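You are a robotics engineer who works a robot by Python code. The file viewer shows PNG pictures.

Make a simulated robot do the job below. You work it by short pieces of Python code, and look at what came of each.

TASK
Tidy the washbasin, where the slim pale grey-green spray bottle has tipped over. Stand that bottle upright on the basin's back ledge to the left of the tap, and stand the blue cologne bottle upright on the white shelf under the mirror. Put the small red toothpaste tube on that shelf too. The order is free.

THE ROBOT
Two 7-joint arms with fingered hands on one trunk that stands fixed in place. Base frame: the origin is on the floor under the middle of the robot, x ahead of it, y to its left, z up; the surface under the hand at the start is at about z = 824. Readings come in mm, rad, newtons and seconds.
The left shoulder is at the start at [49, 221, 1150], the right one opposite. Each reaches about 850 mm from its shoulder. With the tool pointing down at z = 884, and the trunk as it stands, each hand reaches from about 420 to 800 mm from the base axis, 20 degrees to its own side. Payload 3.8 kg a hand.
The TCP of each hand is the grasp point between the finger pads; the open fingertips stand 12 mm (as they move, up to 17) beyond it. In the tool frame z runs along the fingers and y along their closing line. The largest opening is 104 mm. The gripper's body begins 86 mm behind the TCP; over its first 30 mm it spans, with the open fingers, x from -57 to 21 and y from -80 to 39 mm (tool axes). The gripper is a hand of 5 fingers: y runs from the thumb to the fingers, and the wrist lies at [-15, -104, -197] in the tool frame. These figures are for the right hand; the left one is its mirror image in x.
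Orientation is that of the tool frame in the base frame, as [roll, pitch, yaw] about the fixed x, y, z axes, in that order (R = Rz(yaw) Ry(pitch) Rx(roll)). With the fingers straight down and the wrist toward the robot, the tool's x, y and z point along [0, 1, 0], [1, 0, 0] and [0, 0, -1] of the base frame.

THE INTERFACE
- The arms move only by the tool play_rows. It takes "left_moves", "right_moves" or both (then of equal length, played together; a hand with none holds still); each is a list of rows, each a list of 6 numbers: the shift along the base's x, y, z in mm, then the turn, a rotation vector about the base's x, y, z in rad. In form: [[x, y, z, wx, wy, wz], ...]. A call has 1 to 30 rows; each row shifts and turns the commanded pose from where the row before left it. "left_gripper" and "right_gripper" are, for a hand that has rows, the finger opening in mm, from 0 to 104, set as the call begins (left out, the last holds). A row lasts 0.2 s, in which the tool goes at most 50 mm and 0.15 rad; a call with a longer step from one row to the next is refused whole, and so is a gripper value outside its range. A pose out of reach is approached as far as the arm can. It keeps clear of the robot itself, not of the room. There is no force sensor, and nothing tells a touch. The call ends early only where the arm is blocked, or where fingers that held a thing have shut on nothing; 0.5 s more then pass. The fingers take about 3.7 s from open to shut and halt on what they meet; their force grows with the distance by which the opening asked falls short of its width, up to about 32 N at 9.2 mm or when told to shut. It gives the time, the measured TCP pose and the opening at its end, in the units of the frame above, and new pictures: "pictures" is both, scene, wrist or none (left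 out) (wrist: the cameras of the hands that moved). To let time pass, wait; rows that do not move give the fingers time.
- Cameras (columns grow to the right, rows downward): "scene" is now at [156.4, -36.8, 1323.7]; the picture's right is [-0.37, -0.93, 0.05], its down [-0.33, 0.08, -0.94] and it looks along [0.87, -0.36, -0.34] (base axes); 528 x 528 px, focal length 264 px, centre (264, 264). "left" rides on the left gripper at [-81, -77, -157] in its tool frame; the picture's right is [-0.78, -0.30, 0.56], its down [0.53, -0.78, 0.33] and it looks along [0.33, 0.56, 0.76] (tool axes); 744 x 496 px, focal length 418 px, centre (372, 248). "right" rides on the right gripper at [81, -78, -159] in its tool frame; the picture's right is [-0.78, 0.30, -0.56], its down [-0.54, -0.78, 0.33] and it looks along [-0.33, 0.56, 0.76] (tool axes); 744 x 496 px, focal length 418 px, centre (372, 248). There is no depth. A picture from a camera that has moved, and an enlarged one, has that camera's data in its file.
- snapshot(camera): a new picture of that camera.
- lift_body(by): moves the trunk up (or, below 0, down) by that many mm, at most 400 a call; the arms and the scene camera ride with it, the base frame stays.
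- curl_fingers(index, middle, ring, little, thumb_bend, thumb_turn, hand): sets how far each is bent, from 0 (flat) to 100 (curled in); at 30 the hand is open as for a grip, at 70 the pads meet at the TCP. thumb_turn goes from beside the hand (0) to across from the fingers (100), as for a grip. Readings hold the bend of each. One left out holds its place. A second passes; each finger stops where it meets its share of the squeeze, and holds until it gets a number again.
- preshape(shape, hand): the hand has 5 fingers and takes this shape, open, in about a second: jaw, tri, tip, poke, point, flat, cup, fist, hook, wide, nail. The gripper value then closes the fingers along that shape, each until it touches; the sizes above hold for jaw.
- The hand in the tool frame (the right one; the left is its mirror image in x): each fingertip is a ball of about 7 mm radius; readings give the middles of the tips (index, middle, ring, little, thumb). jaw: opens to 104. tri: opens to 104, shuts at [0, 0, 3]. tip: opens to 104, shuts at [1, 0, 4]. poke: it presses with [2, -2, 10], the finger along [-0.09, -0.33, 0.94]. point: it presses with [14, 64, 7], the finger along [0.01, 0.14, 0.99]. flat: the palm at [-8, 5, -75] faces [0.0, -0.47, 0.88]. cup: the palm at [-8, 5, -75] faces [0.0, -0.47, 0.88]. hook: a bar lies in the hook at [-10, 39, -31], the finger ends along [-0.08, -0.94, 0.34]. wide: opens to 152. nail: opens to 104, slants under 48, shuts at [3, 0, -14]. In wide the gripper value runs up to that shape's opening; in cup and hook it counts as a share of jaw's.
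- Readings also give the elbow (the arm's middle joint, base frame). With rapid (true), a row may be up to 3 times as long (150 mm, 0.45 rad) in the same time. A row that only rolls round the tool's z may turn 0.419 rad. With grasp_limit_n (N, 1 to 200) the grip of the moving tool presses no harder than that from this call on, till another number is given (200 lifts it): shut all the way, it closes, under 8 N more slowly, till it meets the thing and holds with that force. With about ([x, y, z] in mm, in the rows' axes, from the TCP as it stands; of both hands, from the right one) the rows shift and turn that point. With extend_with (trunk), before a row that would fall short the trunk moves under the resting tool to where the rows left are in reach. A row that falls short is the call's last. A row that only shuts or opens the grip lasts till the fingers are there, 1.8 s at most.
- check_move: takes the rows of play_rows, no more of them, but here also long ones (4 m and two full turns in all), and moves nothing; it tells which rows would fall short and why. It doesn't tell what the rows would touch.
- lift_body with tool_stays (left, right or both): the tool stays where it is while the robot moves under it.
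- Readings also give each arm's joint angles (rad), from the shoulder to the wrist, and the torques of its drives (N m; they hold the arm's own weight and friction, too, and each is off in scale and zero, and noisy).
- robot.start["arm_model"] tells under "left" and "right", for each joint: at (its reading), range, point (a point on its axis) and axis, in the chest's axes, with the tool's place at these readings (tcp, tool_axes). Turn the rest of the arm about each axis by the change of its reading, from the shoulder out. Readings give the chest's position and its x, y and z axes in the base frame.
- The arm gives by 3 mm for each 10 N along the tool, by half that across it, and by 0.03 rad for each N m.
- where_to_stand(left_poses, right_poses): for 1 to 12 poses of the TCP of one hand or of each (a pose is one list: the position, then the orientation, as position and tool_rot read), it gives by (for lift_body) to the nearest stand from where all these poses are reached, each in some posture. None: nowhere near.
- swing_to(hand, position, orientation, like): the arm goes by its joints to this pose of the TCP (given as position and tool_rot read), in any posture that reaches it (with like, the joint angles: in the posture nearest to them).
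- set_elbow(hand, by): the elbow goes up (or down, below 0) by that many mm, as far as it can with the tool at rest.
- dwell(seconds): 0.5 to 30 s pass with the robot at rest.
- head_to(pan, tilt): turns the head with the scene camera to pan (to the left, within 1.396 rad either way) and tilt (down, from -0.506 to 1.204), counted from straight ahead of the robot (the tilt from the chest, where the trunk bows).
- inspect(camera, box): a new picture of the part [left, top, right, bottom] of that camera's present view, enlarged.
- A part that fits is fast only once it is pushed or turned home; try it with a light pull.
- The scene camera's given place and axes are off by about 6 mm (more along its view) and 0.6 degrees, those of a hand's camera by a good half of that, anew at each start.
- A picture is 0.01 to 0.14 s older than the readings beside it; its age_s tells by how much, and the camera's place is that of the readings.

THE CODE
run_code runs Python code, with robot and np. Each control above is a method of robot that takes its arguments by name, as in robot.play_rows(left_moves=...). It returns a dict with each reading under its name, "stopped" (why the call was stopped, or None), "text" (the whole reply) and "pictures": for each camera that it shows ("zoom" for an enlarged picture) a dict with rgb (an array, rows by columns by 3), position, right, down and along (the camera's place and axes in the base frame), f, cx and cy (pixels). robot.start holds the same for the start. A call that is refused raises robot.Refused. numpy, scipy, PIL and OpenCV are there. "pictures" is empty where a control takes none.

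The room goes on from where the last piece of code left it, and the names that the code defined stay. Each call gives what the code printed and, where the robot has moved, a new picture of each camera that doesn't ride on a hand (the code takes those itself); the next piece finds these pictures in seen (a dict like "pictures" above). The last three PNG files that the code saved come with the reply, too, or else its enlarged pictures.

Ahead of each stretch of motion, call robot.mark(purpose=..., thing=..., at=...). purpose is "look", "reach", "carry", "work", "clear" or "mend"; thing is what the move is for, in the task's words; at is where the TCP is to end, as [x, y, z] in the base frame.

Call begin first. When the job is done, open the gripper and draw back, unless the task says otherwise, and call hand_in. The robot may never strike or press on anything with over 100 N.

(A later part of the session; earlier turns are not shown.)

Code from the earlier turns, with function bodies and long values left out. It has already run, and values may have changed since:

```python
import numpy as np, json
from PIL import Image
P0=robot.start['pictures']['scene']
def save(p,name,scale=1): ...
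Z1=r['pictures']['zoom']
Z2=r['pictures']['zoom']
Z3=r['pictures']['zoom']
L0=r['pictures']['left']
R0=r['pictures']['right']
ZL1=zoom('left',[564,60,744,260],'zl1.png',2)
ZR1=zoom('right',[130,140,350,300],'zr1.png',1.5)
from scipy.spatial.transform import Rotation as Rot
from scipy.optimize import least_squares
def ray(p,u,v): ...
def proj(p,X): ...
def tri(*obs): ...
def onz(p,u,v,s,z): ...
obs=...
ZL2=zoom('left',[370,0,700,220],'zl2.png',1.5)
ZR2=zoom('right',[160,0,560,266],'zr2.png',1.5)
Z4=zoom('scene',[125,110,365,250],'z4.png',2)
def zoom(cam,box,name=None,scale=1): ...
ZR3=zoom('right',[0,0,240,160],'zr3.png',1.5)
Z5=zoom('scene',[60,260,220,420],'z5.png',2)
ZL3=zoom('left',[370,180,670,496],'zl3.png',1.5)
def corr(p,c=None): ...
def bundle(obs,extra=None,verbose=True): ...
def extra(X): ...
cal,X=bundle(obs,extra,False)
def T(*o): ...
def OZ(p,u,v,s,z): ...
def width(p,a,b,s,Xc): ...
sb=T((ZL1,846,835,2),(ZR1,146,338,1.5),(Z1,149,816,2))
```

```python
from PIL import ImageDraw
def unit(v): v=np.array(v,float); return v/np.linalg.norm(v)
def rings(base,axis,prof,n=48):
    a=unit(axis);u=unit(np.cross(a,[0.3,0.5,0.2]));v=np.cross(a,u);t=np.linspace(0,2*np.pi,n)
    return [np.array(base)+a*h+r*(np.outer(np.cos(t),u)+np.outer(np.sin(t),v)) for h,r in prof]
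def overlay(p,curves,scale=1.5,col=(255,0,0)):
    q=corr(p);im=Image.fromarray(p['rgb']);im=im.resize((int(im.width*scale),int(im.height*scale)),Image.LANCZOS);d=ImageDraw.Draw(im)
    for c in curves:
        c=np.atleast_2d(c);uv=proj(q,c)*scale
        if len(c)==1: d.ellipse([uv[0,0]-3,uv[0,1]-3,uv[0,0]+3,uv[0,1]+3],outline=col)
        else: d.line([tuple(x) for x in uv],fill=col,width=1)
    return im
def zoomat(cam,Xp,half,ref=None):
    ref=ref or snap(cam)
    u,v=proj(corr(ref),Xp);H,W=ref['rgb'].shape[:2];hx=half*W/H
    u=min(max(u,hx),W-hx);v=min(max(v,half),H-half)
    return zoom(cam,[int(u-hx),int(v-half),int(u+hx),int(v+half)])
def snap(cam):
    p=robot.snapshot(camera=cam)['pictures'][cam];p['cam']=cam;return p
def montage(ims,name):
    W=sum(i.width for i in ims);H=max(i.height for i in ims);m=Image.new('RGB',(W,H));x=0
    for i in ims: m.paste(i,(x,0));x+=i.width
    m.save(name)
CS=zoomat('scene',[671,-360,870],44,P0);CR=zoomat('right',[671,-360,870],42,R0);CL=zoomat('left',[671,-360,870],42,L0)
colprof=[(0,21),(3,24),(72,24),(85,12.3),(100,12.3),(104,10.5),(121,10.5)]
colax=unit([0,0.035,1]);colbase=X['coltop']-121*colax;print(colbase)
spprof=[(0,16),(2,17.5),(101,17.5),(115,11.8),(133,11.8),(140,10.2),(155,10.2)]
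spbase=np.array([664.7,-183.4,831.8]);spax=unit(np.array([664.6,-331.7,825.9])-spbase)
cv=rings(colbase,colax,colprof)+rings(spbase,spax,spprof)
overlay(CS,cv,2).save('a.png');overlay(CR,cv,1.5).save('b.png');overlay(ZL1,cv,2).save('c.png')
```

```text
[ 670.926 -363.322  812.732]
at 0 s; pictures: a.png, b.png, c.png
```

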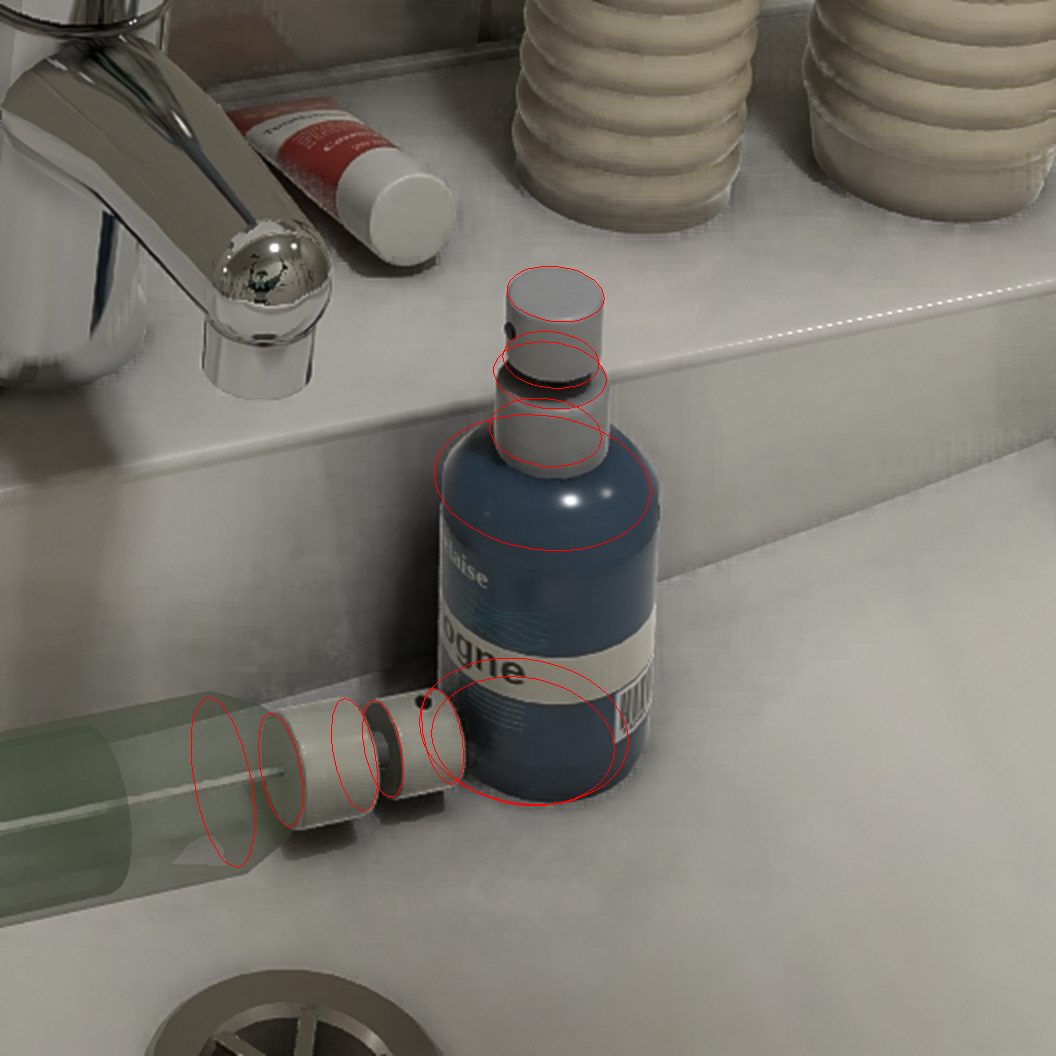

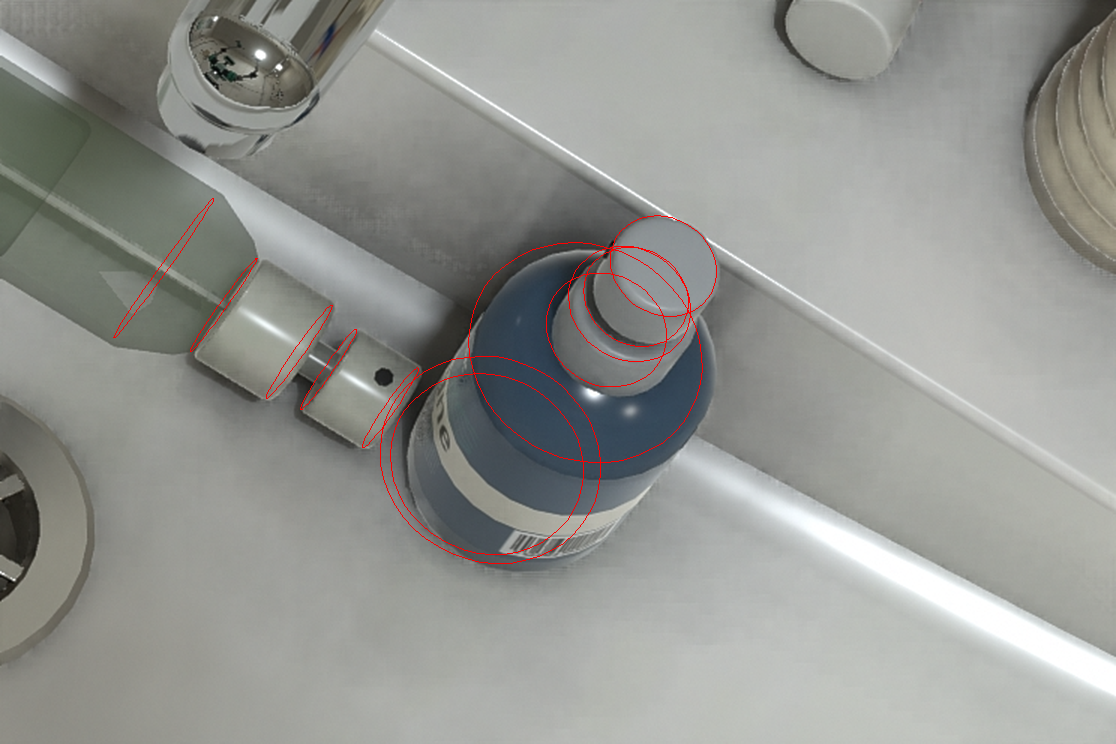

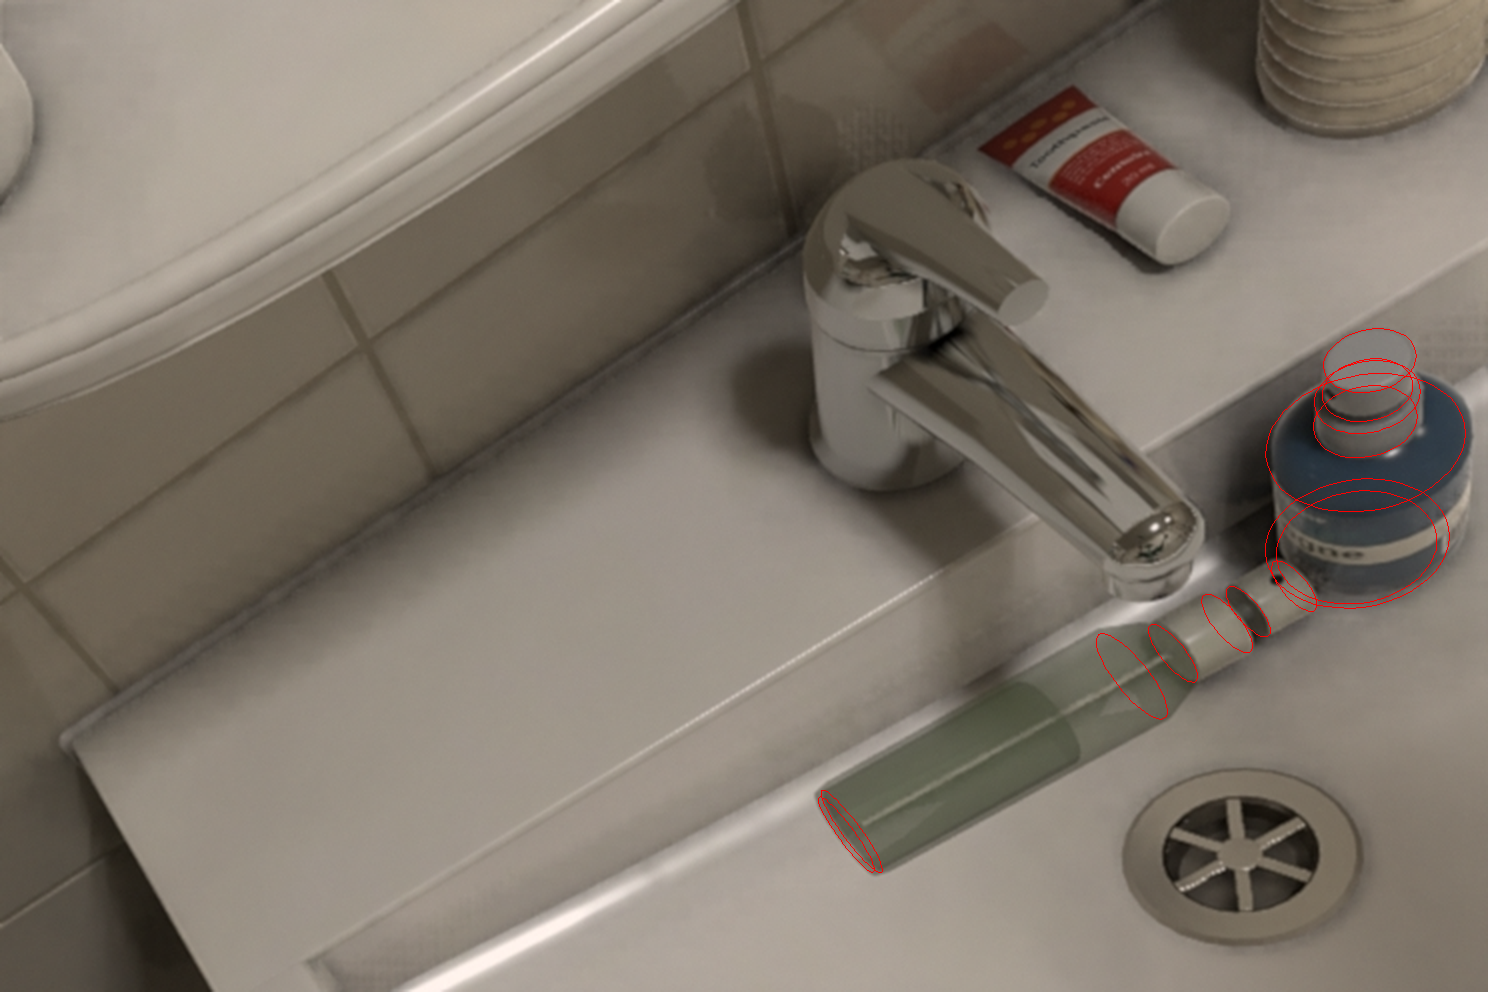

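```python
def raydist(p,u,v,s,b,a):
    o,d=ray(corr(p),u/s,v/s);n=np.cross(d,a);return abs((o-b)@n)/np.linalg.norm(n)
side=[(CS,442,500,2),(CS,438,680,2),(CS,659,520,2),(CS,649,740,2),(CR,470,330,1.5),(CR,420,425,1.5),(CR,700,425,1.5),(CR,615,525,1.5),(ZL1,1272,470,2),(ZL1,1277,540,2),(ZL1,1474,440,2),(ZL1,1469,525,2)]
top=X['coltop']
f=lambda x:[raydist(*o,top,unit([x[0],x[1],1]))-x[2] for o in side]
s=least_squares(f,[0,0.07,24]);print(s.x,s.fun)
colax=unit([s.x[0],s.x[1],1])
for H in (118,):
    colbase=top-H*colax;print(colbase)
    colprof=[(0,21),(3,24),(H-52,24),(H-37,12.3),(H-21,12.3),(H-16,10.5),(H,10.5)]
    cv=rings(colbase,colax,colprof)
    montage([overlay(CS,cv,2).crop((380,230,760,850)),overlay(CR,cv,1.5).crop((350,150,780,650)),overlay(CL,cv,1.5).crop((650,100,1116,650))],'a.png')
# arm model
AM=robot.start['arm_model']['right']
def fk(q,chest_p,chest_A,am=AM):
    pts=np.array(am['point']);ax=np.array(am['axis']);dq=np.array(q)-np.array(am['at'])
    R=np.eye(3);t=np.zeros(3);J=[]
    for i in range(7):
        J.append(R@pts[i]+t)
        Ri=Rot.from_rotvec(unit(ax[i])*dq[i]).as_matrix()
        t=R@(pts[i]-Ri@pts[i])+t;R=R@Ri
    C=np.array(chest_A).T
    return C@(R@np.array(am['tcp'])+t)+chest_p, C@R@np.array(am['tool_axes']).T, np.array(J)@C.T+chest_p
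st=robot.start
print(fk(st['right_joint angles'],np.array(st['chest position']),st['chest axes']))
def rpy(R): return Rot.from_matrix(R).as_euler('xyz').tolist()
def Rof(r): return Rot.from_euler('xyz',r).as_matrix()
def shake(psi,p,rev=False):
    psi,p=np.radians([psi,p]);z=np.array([np.cos(psi)*np.cos(p),np.sin(psi)*np.cos(p),-np.sin(p)]);y=np.array([np.sin(psi),-np.cos(psi),0])*(-1 if rev else 1)
    return np.stack([np.cross(y,z),y,z],1)
Rdef=np.array([[0,1,0],[1,0,0],[0,0,-1]],float)
def rv(ax,deg): return Rot.from_rotvec(unit(ax)*np.radians(deg)).as_matrix()
Rsp=rv([0,1,0],-15)@rv([1,0,0],30)@Rdef;print(Rsp.T)
poses={'col':([672,-365,868],shake(15,28)),'colshelf':([750,-342,1280],shake(15,28)),'spray':([665,-262,832],Rsp),'sprayput':([765,-150,958],shake(-40,30,True)),'tube':([790,-372,894],shake(0,45,True)),'tubeput':([760,-145,1240],shake(0,45,True))}
for k,(p,R) in poses.items():
    print(k,robot.where_to_stand(right_poses=[list(p)+rpy(R)])['text'])
print(robot.where_to_stand(right_poses=[list(p)+rpy(R) for p,R in poses.values()])['text'])
```

```text
[-0.019  0.091 24.36 ] [-0.22   0.222 -0.045 -0.087  0.443 -1.032  0.066 -0.864  0.156  0.456  0.268  0.637]
[ 673.181 -369.726  816.16 ]
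(array([ 398.159, -357.922, 1429.248]), array([[ 0.001,  1.   ,  0.001],
       [ 1.   , -0.001,  0.001],
       [ 0.001,  0.001, -1.   ]]), array([[  49.59 , -151.916, 1149.332],
       [  49.576, -220.916, 1149.424],
       [  75.575, -287.888, 1199.483],
       [ 146.343, -425.284, 1336.492],
       [ 195.861, -428.03 , 1433.676],
       [ 293.469, -372.922, 1626.448],
       [ 326.686, -372.906, 1582.509]]))
[[-0.129  0.866  0.483]
 [ 0.966  0.     0.259]
 [ 0.224  0.5   -0.837]]
col by: 0.0
colshelf by: 100.0
spray by: -100.0
sprayput by: -100.0
tube by: None
tubeput by: None
by: None
at 0 s; pictures: scene, a.png
```

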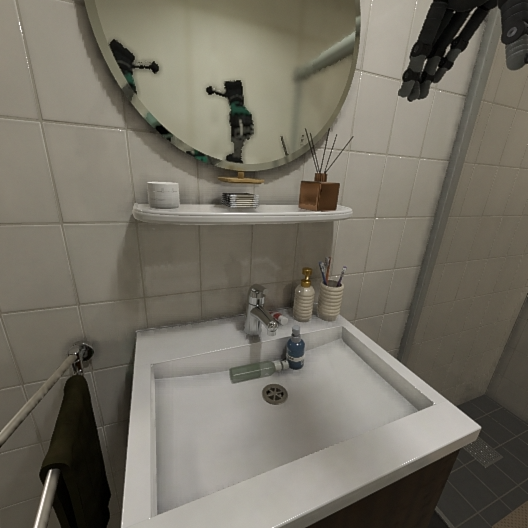

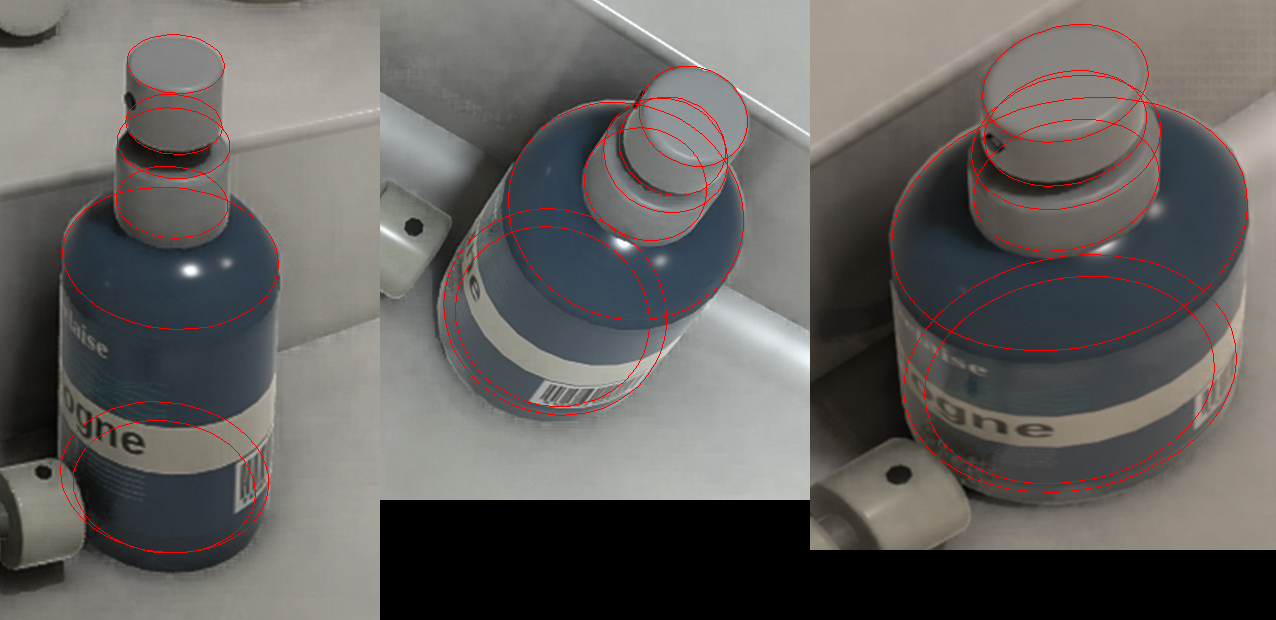

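```python
Wt=np.array([-15,-104.5,-197.3])
def wts(p,R): 
    return robot.where_to_stand(right_poses=[[float(x) for x in p]+rpy(R)]).get('by')
import time;t0=time.time()
for zz in (850,950,1050,1150,1300,1400):
    R=shake(30,15);out=[]
    for xx in (600,630,650,665,680,720,780):
        w=np.array([xx,-221,zz]);out.append((xx,wts(w-R@Wt,R)))
    print(zz,out)
print(time.time()-t0)
pts=np.array(AM['point']);print(np.linalg.norm(pts[3]-pts[1]),np.linalg.norm(pts[5]-pts[3]))
for q4 in (0.035,0.2,0.35,0.5,0.7,1.0):
    q=np.array(AM['at']);q[3]=q4;J=fk(q,np.zeros(3),np.eye(3))[2];print(q4,np.linalg.norm(J[5]-J[1]))
print(fk(np.zeros(7),np.zeros(3),np.eye(3)))
```

```text
850 [(600, -200.0), (630, -200.0), (650, -200.0), (665, -200.0), (680, -200.0), (720, -200.0), (780, None)]
950 [(600, -200.0), (630, -200.0), (650, -200.0), (665, -200.0), (680, -200.0), (720, -200.0), (780, None)]
1050 [(600, -200.0), (630, -200.0), (650, -200.0), (665, -200.0), (680, -200.0), (720, None), (780, None)]
1150 [(600, -100.0), (630, -100.0), (650, -200.0), (665, -200.0), (680, None), (720, None), (780, None)]
1300 [(600, 0.0), (630, None), (650, None), (665, None), (680, None), (720, None), (780, None)]
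1400 [(600, 200.0), (630, None), (650, None), (665, None), (680, None), (720, None), (780, None)]
6.261590003967285
293.466965772981 329.3483566074074
0.035 620.9291873038942
0.2 622.8089599643746
0.35 620.8534728345126
0.5 615.4190715225469
0.7 602.8177422593809
1.0 572.7216331193425
(array([   4.612, -205.955, -840.347]), array([[-0.   ,  0.799, -0.602],
       [ 1.   ,  0.   , -0.   ],
       [-0.   , -0.602, -0.799]]), array([[  39.7  , -152.   ,    0.2  ],
       [  39.731, -221.   ,    0.119],
       [  39.733, -220.974,  -87.441],
       [  69.292, -220.984, -291.85 ],
       [  39.693, -220.962, -396.869],
       [  39.812, -220.958, -619.869],
       [  39.876, -220.938, -674.953]]))
at 0 s; pictures: scene
```

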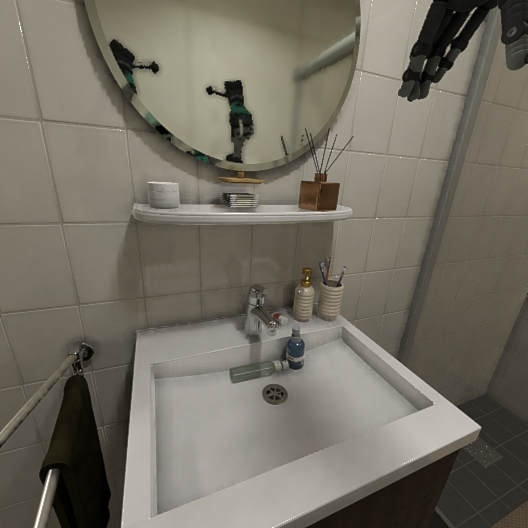

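```python
R=shake(30,15)
def bound(zz,ok,yy=-221):
    lo,hi=400,800
    for i in range(7):
        m=(lo+hi)/2
        if wts(np.array([m,yy,zz])-R@Wt,R) in ok: lo=m
        else: hi=m
    return (lo+hi)/2
B={}
for lev,ok,zs in [(0,[0.0],(950,1150,1350)),(-100,[0.0,-100.0],(850,1000,1150)),(-200,[0.0,-100.0,-200.0],(800,950,1100))]:
    B[lev]=[(bound(z,ok),z) for z in zs];print(lev,B[lev])
    P=np.array(B[lev]);s=least_squares(lambda x:np.hypot(P[:,0]-x[0],P[:,1]-x[1])-x[2],[50,1100,600]);print(s.x)
```

```text
0 [(510.9375, 950), (551.5625, 1150), (607.8125, 1350)]
[-2264130.7     549893.308  2330220.716]
-100 [(557.8125, 850), (592.1875, 1000), (635.9375, 1150)]
[-1044895.859   273346.403  1080381.584]
-200 [(720.3125, 800), (729.6875, 950), (698.4375, 1100)]
[162.74  910.141 568.347]
at 0 s; pictures: scene
```

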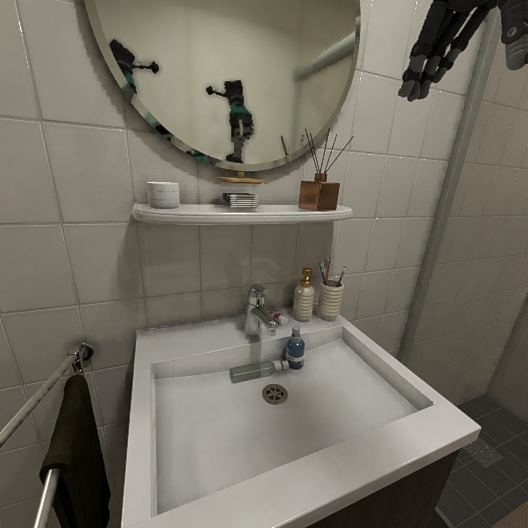

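```python
cur={'p':np.array(st['right_position']),'R':Rof(st['right_tool_rot'])}
def rows_between(way,p0=None,R0_=None):
    p=cur['p'] if p0 is None else p0;R=cur['R'] if R0_ is None else R0_;rows=[]
    for p1,R1 in way:
        p1=np.array(p1,float);rows.append([float(v) for v in np.r_[p1-p,Rot.from_matrix(R1@R.T).as_rotvec()]]);p,R=p1,R1
    return rows
r=robot.check_move(right_moves=rows_between([([520,-390,1150],shake(35,35)),([600,-385,905],shake(15,28)),poses['col'],([620,-380,1000],shake(15,28)),([630,-370,1300],shake(15,28)),poses['colshelf']]))
print(r.keys());print(r['text'])
```

```text
dict_keys(['stopped', 'text', 'every row is in reach', 'right fingertips at the last pose, as now bent (base frame)', 'pictures'])
every row is in reach
right fingertips at the last pose, as now bent (base frame): [[770.0, -396.0, 1284.0], [764.0, -399.0, 1268.0], [753.0, -402.0, 1255.0], [729.0, -406.0, 1251.0], [737.0, -284.0, 1279.0]]
at 0 s; pictures: scene
```

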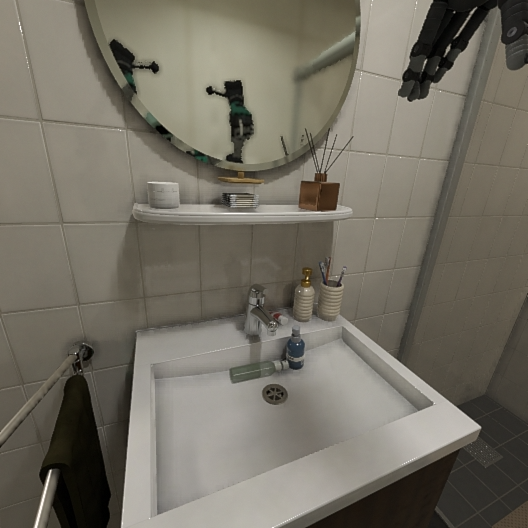

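```python
def chk(way):
    r=robot.check_move(right_moves=rows_between(way));return '\n'.join(l for l in r['text'].split('\n') if 'fingertips' not in l)
pre=[([520,-390,1150],shake(35,35))]
print('spray',chk(pre+[([600,-330,950],Rsp),poses['spray'],([580,-262,880],Rsp),([640,-150,1000],poses['sprayput'][1]),poses['sprayput']]))
for psi,p in [(0,45),(0,30),(-15,30),(-20,20),(-30,30)]:
    Rt=shake(psi,p,True)
    w=np.array([782,-372,894])+Rt@Wt
    print('tube',psi,p,w,np.linalg.norm(w-[49,-221,1150]),chk(pre+[([620,-372,1000],Rt),([782,-372,894],Rt)]))
    w=np.array([740,-145,1240])+Rt@Wt
    print('  put',w,np.linalg.norm(w-[49,-221,1150]),chk(pre+[([620,-372,1000],Rt),([620,-200,1260],Rt),([740,-145,1240],Rt)]))
```

```text
spray right hand would fall short: row 5, 6 (row 5: joint 3, 5 at its end (1 is at the shoulder); short by 166.0 mm and 1.571 rad; another posture of the arm reaches the last pose; with extend_with the robot looks for a place from which the rows are in reach)
tube 0 45 [ 653.094 -476.5   1044.119] 664.3953415527432 right hand would fall short: row 3 (row 3: the arm is stretched; short by 50.0 mm and 0.0 rad; the last pose is in reach with the trunk moved by -100.0 mm; with extend_with the robot looks for a place from which the rows are in reach)
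  put [ 611.094 -249.5   1390.119] 611.8982154195398 every row is in reach
tube 0 30 [ 618.633 -476.5   1005.64 ] 640.782270558883 right hand would fall short: row 3 (row 3: the arm is stretched; short by 22.0 mm and 0.0 rad; the last pose is in reach with the trunk moved by -150.0 mm; with extend_with the robot looks for a place from which the rows are in reach)
  put [ 576.633 -249.5   1351.64 ] 565.56862905918 every row is in reach
tube -15 30 [ 597.153 -430.657 1005.64 ] 604.3737190292281 every row is in reach
  put [ 555.153 -203.657 1351.64 ] 545.1152888119362 every row is in reach
tube -20 20 [ 576.86  -408.542  975.576] 586.7122353941313 every row is in reach
  put [ 534.86  -181.542 1321.576] 516.7734046431234 every row is in reach
tube -30 30 [ 588.27  -380.816 1005.64 ] 580.6834518861472 every row is in reach
  put [ 546.27  -153.816 1351.64 ] 540.7865957208985 every row is in reach
at 0 s; pictures: scene
```

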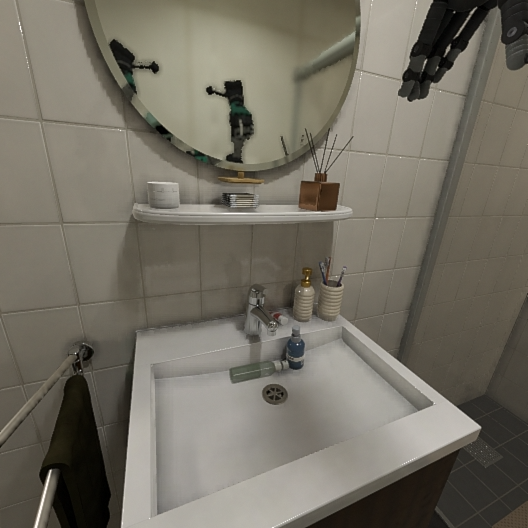

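```python
CP=np.array(st['chest position']);CA=np.array(st['chest axes'])
RNG=np.array(AM['range'])
def jac(q,cp,ca,am=AM):
    pts=np.array(am['point']);ax=np.array(am['axis']);dq=np.array(q)-np.array(am['at'])
    R=np.eye(3);t=np.zeros(3);P=[];A=[]
    for i in range(7):
        P.append(R@pts[i]+t);A.append(R@unit(ax[i]))
        Ri=Rot.from_rotvec(unit(ax[i])*dq[i]).as_matrix()
        t=R@(pts[i]-Ri@pts[i])+t;R=R@Ri
    C=np.array(ca).T;p=C@(R@np.array(am['tcp'])+t)+cp;Rt=C@R@np.array(am['tool_axes']).T
    P=np.array(P)@C.T+cp;A=np.array(A)@C.T
    J=np.vstack([np.cross(A,p-P).T/300,A.T]);return p,Rt,P,J
def swivel(P):
    s,e,w=P[1],P[3],P[5];n=unit(w-s);u=unit(np.array([0,0,-1])+n*n[2]);v=np.cross(u,n);d=e-s
    return np.degrees(np.arctan2(d@v,d@u))   # 0 elbow down, + outward (right arm)
def ik(p,R,sw,q0,cp=None,ca=None):
    cp=CP if cp is None else cp;ca=CA if ca is None else ca
    def f(q):
        a,b,P=fk(q,cp,ca);return np.r_[(a-p)/300,Rot.from_matrix(b@R.T).as_rotvec(),np.radians(swivel(P)-sw)*0.3]
    lo=np.full(7,-10.);hi=-lo;lo[3]=0.2
    s=least_squares(f,q0,bounds=(lo,hi));return s.x,np.linalg.norm(s.fun)
q0=np.array(st['right_joint angles']);print(swivel(fk(q0,CP,CA)[2]))
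poses['tube']=([782,-372,894],shake(-15,30,True));poses['tubeput']=([740,-145,1240],shake(-15,30,True))
for k,(p,R) in poses.items():
    for sw in (0,30,60,90,120):
        q,e=ik(np.array(p,float),R,sw,np.array([1,0.4,-np.radians(sw),1,1,-0.8,0]))
        if q[5]>0: q=q+[0,0,0,0,np.pi,-2*q[5],np.pi]
        q=(q+np.pi)%(2*np.pi)-np.pi
        print(k,sw,q.round(2),round(e,3),fk(q,CP,CA)[2][[3,5]].round(0).tolist())
```

```text
61.49256913226256
col 0 [ 0.41  0.06  0.2   1.6  -0.33 -0.73  1.6 ] 0.0 [[155.0, -244.0, 876.0], [470.0, -311.0, 947.0]]
col 30 [ 0.4   0.45 -0.14  1.6  -0.28 -0.84  2.08] 0.0 [[146.0, -344.0, 901.0], [470.0, -311.0, 947.0]]
col 60 [ 0.57  0.82 -0.6   1.6  -0.18 -0.92  2.53] 0.0 [[161.0, -423.0, 967.0], [470.0, -311.0, 947.0]]
col 90 [ 1.13  1.04 -1.39  1.6  -0.05 -0.96  2.96] 0.0 [[197.0, -458.0, 1058.0], [470.0, -311.0, 947.0]]
col 120 [ 1.81  0.92 -2.32  1.6   0.08 -0.96 -2.89] 0.0 [[244.0, -441.0, 1149.0], [470.0, -311.0, 947.0]]
colshelf 0 [ 1.46  0.13  0.03  1.2  -0.29 -1.37  1.44] 0.0 [[338.0, -260.0, 1108.0], [548.0, -288.0, 1359.0]]
colshelf 30 [ 1.52  0.43 -0.41  1.2   0.1  -1.4   1.72] 0.0 [[320.0, -333.0, 1126.0], [548.0, -288.0, 1359.0]]
colshelf 60 [ 1.75  0.68 -0.95  1.2   0.49 -1.32  1.99] 0.0 [[291.0, -385.0, 1177.0], [548.0, -288.0, 1359.0]]
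colshelf 90 [ 2.15  0.76 -1.64  1.2   0.85 -1.14  2.23] 0.0 [[260.0, -401.0, 1246.0], [548.0, -288.0, 1359.0]]
colshelf 120 [ 2.52  0.64 -2.31  1.2   1.21 -0.9   2.39] 0.0 [[234.0, -377.0, 1316.0], [548.0, -288.0, 1359.0]]
spray 0 [ 0.64  0.15  0.27  1.3   0.76 -1.1  -0.3 ] 0.0 [[212.0, -274.0, 911.0], [522.0, -374.0, 963.0]]
spray 30 [ 0.61  0.48 -0.13  1.3   1.07 -0.86 -0.08] 0.0 [[195.0, -353.0, 931.0], [522.0, -374.0, 963.0]]
spray 60 [ 0.76  0.79 -0.63  1.3   1.39 -0.58  0.07] 0.0 [[196.0, -417.0, 987.0], [522.0, -374.0, 963.0]]
spray 90 [ 1.2   0.97 -1.38  1.3   1.86 -0.28  0.03] 0.0 [[217.0, -446.0, 1063.0], [522.0, -374.0, 963.0]]
spray 120 [ 1.75  0.9  -2.23  1.3  -2.59 -0.14 -1.38] 0.0 [[251.0, -434.0, 1140.0], [522.0, -374.0, 963.0]]
sprayput 0 [ 0.89 -0.12 -0.13  1.25 -0.2  -0.86 -1.04] 0.0 [[268.0, -181.0, 957.0], [573.0, -125.0, 1070.0]]
sprayput 30 [ 0.99  0.18 -0.55  1.25  0.   -0.89 -0.67] 0.0 [[285.0, -257.0, 978.0], [573.0, -125.0, 1070.0]]
sprayput 60 [ 1.23  0.4  -1.04  1.25  0.2  -0.86 -0.3 ] 0.0 [[304.0, -312.0, 1035.0], [573.0, -125.0, 1070.0]]
sprayput 90 [ 1.58  0.48 -1.6   1.25  0.38 -0.78  0.08] 0.0 [[319.0, -331.0, 1113.0], [573.0, -125.0, 1070.0]]
sprayput 120 [ 1.91  0.39 -2.16  1.25  0.52 -0.65  0.48] 0.0 [[327.0, -308.0, 1190.0], [573.0, -125.0, 1070.0]]
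tube 0 [ 1.07  0.3   0.21  0.69  0.98 -0.94 -2.36] 0.0 [[290.0, -313.0, 1008.0], [597.0, -431.0, 1006.0]]
tube 30 [ 1.08  0.48 -0.28  0.69  1.43 -0.79 -2.28] 0.0 [[278.0, -349.0, 1017.0], [597.0, -431.0, 1006.0]]
tube 60 [ 1.19  0.64 -0.83  0.69  1.95 -0.62 -2.31] 0.0 [[274.0, -378.0, 1045.0], [597.0, -431.0, 1006.0]]
tube 90 [ 1.41  0.72 -1.46  0.69  2.62 -0.5  -2.51] 0.0 [[279.0, -391.0, 1082.0], [597.0, -431.0, 1006.0]]
tube 120 [ 1.64  0.68 -2.1   0.69 -2.86 -0.48 -2.87] 0.0 [[291.0, -384.0, 1119.0], [597.0, -431.0, 1006.0]]
tubeput 0 [ 1.45 -0.03 -0.01  1.2   0.39 -1.4  -1.48] 0.0 [[339.0, -211.0, 1103.0], [555.0, -204.0, 1352.0]]
tubeput 30 [ 1.52  0.27 -0.44  1.2   0.78 -1.25 -1.24] 0.0 [[334.0, -287.0, 1122.0], [555.0, -204.0, 1352.0]]
tubeput 60 [ 1.73  0.51 -0.95  1.2   1.15 -1.02 -1.07] 0.0 [[316.0, -342.0, 1173.0], [555.0, -204.0, 1352.0]]
tubeput 90 [ 2.08  0.61 -1.56  1.2   1.54 -0.75 -0.99] 0.0 [[288.0, -363.0, 1243.0], [555.0, -204.0, 1352.0]]
tubeput 120 [ 2.43  0.52 -2.17  1.21  2.08 -0.48 -1.1 ] 0.0 [[260.0, -344.0, 1313.0], [555.0, -204.0, 1352.0]]
at 0 s; pictures: none, as the robot has not moved
```

```python
from scipy.interpolate import PchipInterpolator, CubicSpline
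from scipy.ndimage import gaussian_filter1d
from scipy.spatial.transform import Slerp
last=dict(st)
def upd(r):
    global last
    last=r;cur['p']=np.array(r['right_position']);cur['R']=Rof(r['right_tool_rot'])
    for c,p in r.get('pictures',{}).items(): p['cam']=c
def show(r):
    print('stopped',r['stopped'],'t',r['time'])
    for k in ('right_position','right_tool_rot','right_gripper_width','right_bend','right_fingertips','right_joint angles','right_joint torques','right_elbow','chest position'): print(' ',k,r[k])
def path(way,vmax=45,wmax=0.135,v0=0.35,v1=0.25,acc=0.3,blend=0.6,start=None):
    # polyline with rounded corners, eased at both ends; returns poses, one a row
    W=[start or (cur['p'],cur['R'])]+[(np.array(p,float),R) for p,R in way]
    L=[max(np.linalg.norm(b[0]-a[0])/vmax,Rot.from_matrix(b[1]@a[1].T).magnitude()/wmax,1e-3) for a,b in zip(W,W[1:])]
    S=np.r_[0,np.cumsum(L)];N=600;s=np.linspace(0,S[-1],N)
    P=np.stack([np.interp(s,S,[w[0][i] for w in W]) for i in range(3)],1)
    Q=Slerp(S,Rot.from_matrix([w[1] for w in W]))(np.clip(s,0,S[-1])).as_quat()
    for i in range(1,N):
        if Q[i]@Q[i-1]<0: Q[i]*=-1
    D=np.c_[P,Q]
    if len(way)>1 and blend>0:
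        E=np.vstack([2*D[0]-D[:0:-1],D,2*D[-1]-D[-2::-1]]);D=gaussian_filter1d(E,blend/(s[1]-s[0]),axis=0,mode='nearest')[N-1:2*N-1]
    n=1
    while True:
        v=np.array([min(1,v0+acc*i,v1+acc*(n-1-i)) for i in range(n)])
        if v.sum()>=S[-1]: break
        n+=1
    ss=np.cumsum(v)/v.sum()*S[-1]
    D=np.stack([np.interp(ss,s,D[:,i]) for i in range(7)],1)
    out=[(d[:3],Rot.from_quat(d[3:]).as_matrix()) for d in D];out[-1]=W[-1]
    return out
cmd={'p':cur['p'].copy(),'R':cur['R'].copy()}
def plan(way,**k): return path(way,start=(cmd['p'],cmd['R']),**k)
def play(ps,grip=None,pictures=None,check=True,**k):
    rows=rows_between(ps,cmd['p'],cmd['R']);assert len(rows)<=30,len(rows)
    if check:
        c=robot.check_move(right_moves=rows)
        if 'every row is in reach' not in c['text']: print(c['text']);raise RuntimeError('short')
    a=dict(right_moves=rows,**k)
    if grip is not None: a['right_gripper']=float(grip)
    if pictures: a['pictures']=pictures
    r=robot.play_rows(**a);upd(r);cmd['p'],cmd['R']=np.array(ps[-1][0],float),ps[-1][1]
    print(len(rows),'rows; err',cur['p']-cmd['p'],Rot.from_matrix(cur['R']@cmd['R'].T).as_rotvec());show(r)
    if r['stopped']: cmd['p'],cmd['R']=cur['p'].copy(),cur['R'].copy();print(r['text'])
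    return r
def align(a,b):
    a,b=unit(a),unit(b);c=np.cross(a,b);return Rot.from_rotvec(unit(c)*np.arctan2(np.linalg.norm(c),a@b)).as_matrix()
Hc=123;colbase=top-Hc*colax
Rcol=align([0,0,1],colax)@shake(12,34)
fw=unit(np.cross(colax,Rcol[:,1]));print(fw)
Pcol=colbase+60*colax-3*fw;print(Pcol,Pcol+Rcol@Wt)
Ppre=Pcol-75*Rcol[:,2]
ps=plan([(Pcol-130*Rcol[:,2]+[0,0,30],Rcol),(Ppre,Rcol)],blend=1.0);print(len(ps),np.array([p for p,_ in ps]).round(0))
robot.mark(purpose='reach',thing='blue cologne bottle',at=Pcol.round(1).tolist())
r=play(ps,grip=74,pictures='wrist')
R1=r['pictures']['right'];save(R1,'r1.png',1.5)
S1=zoom('scene',[230,230,528,528],'s1.png',2)
```

```text
[ 0.978  0.208 -0.   ]
[ 669.195 -365.392  870.926] [ 477.49  -290.538  958.782]
16 [[ 403. -359. 1417.]
 [ 412. -360. 1392.]
 [ 425. -362. 1355.]
 [ 439. -364. 1317.]
 [ 453. -366. 1278.]
 [ 467. -368. 1240.]
 [ 480. -370. 1202.]
 [ 494. -372. 1163.]
 [ 508. -374. 1125.]
 [ 522. -376. 1087.]
 [ 536. -377. 1048.]
 [ 550. -379. 1010.]
 [ 569. -379.  973.]
 [ 588. -377.  941.]
 [ 601. -375.  922.]
 [ 608. -375.  913.]]
16 rows; err [0.125 0.039 0.51 ] [-0.003  0.003 -0.001]
stopped None t 3.8
  right_position [607.7, -374.5, 913.2]
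  right_tool_rot [2.975, -0.967, 0.346]
  right_gripper_width 75.6
  right_bend [42.0, 42.0, 41.0, 41.0, 40.0, 99.0]
  right_fingertips [[6.5, 45.1, 3.7], [-11.1, 44.0, 3.8], [-26.4, 45.2, -0.3], [-42.4, 46.2, -14.4], [-0.5, -44.1, 2.8]]
  right_joint angles [1.665, 1.206, -1.963, 1.925, 0.12, -1.199, 2.971]
  right_joint torques [12.58, 0.75, 8.23, 1.08, -1.02, -0.39, -0.08]
  right_elbow [174.7, -484.4, 1133.5]
  chest position [10.1, 0.2, 1154.9]
at 4 s; pictures: scene, r1.png, s1.png
```

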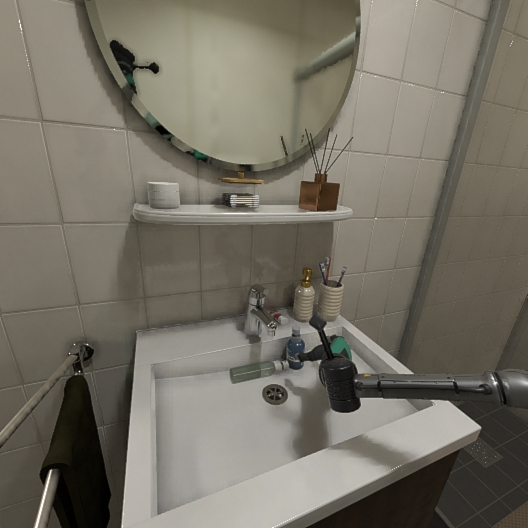

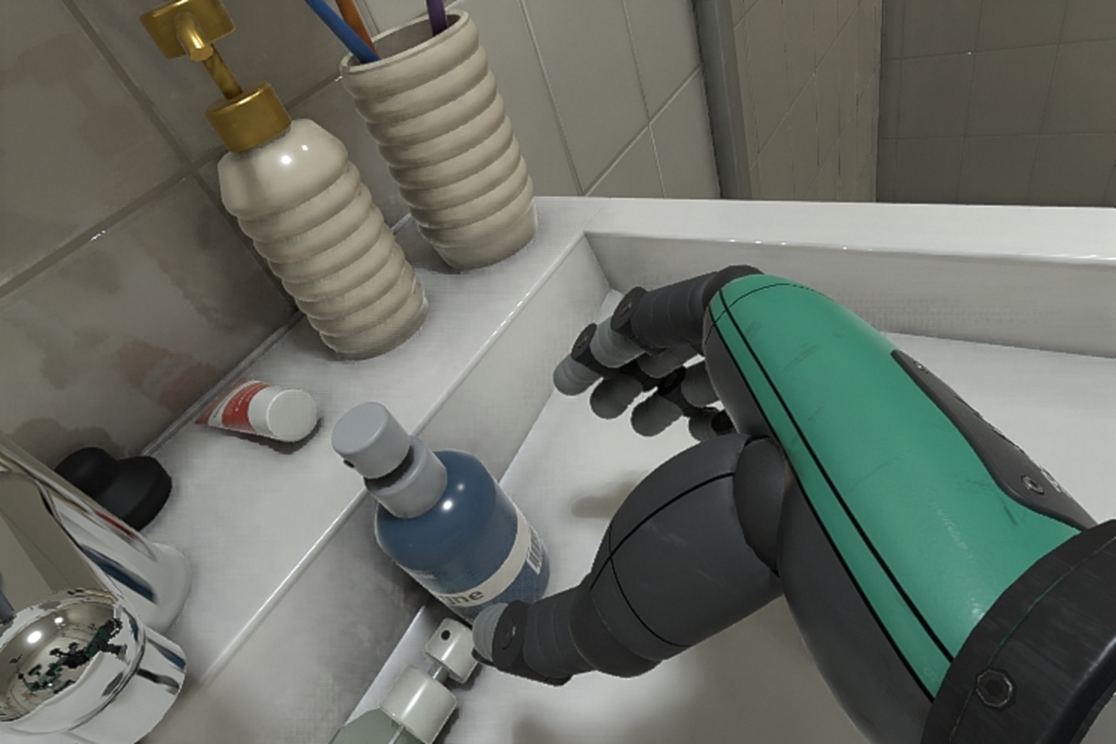

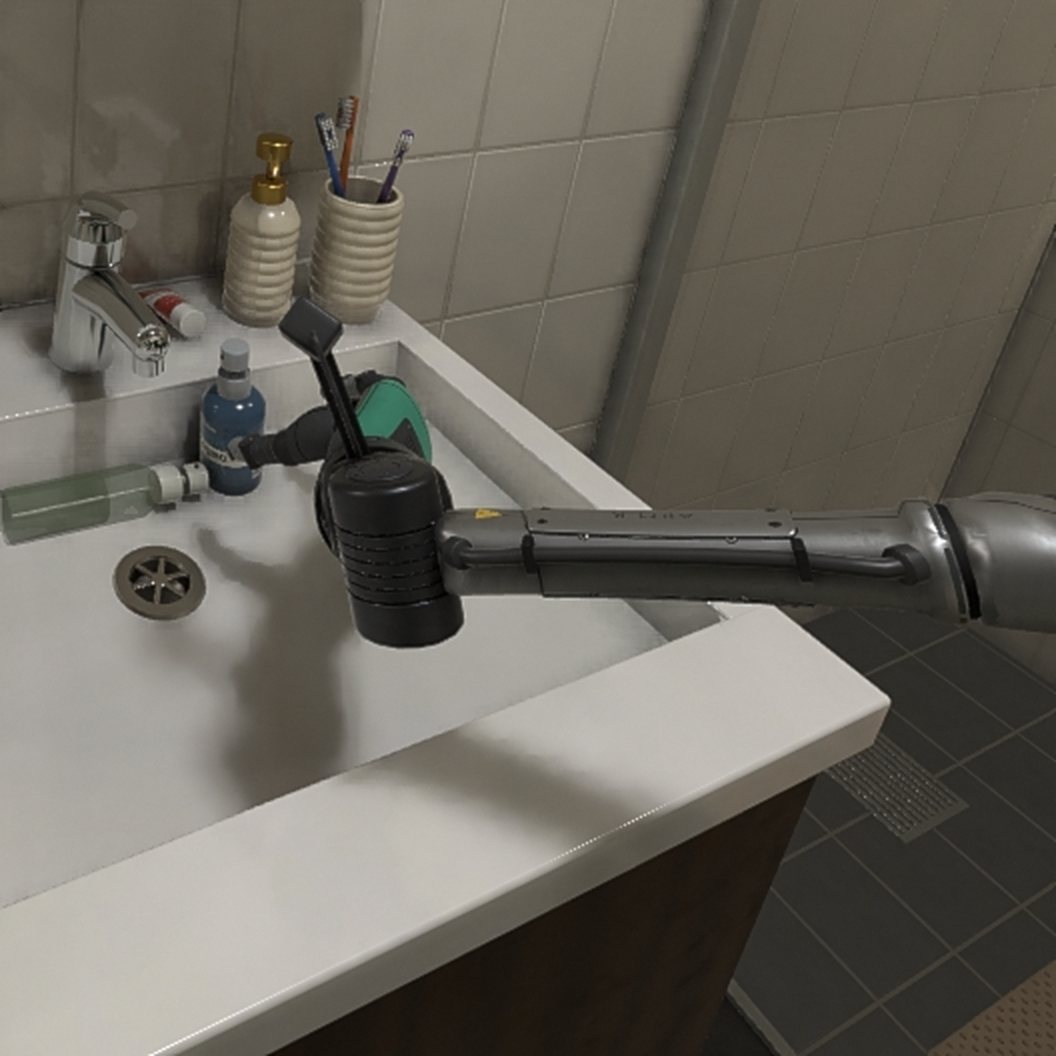

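```python
RZ1=zoom('right',[100,230,400,496],'a.png',1.5)
colprof=[(0,21),(3,24),(Hc-52,24),(Hc-39,12.3),(Hc-21,12.3),(Hc-16,10.5),(Hc,10.5)]
tips=np.array(last['right_fingertips'])@cur['R'].T+cur['p']
overlay(R1,rings(colbase,colax,colprof)+rings(spbase,spax,spprof)+[X[k] for k in ('hole','coltop','tubecap','crimpR','crimpL','inBR','A4','soaptop')]+list(tips),1.5).save('b.png')
L1=snap('left');save(L1,'c.png',1.5)
```

```text
at 4 s; pictures: a.png, b.png, c.png
```

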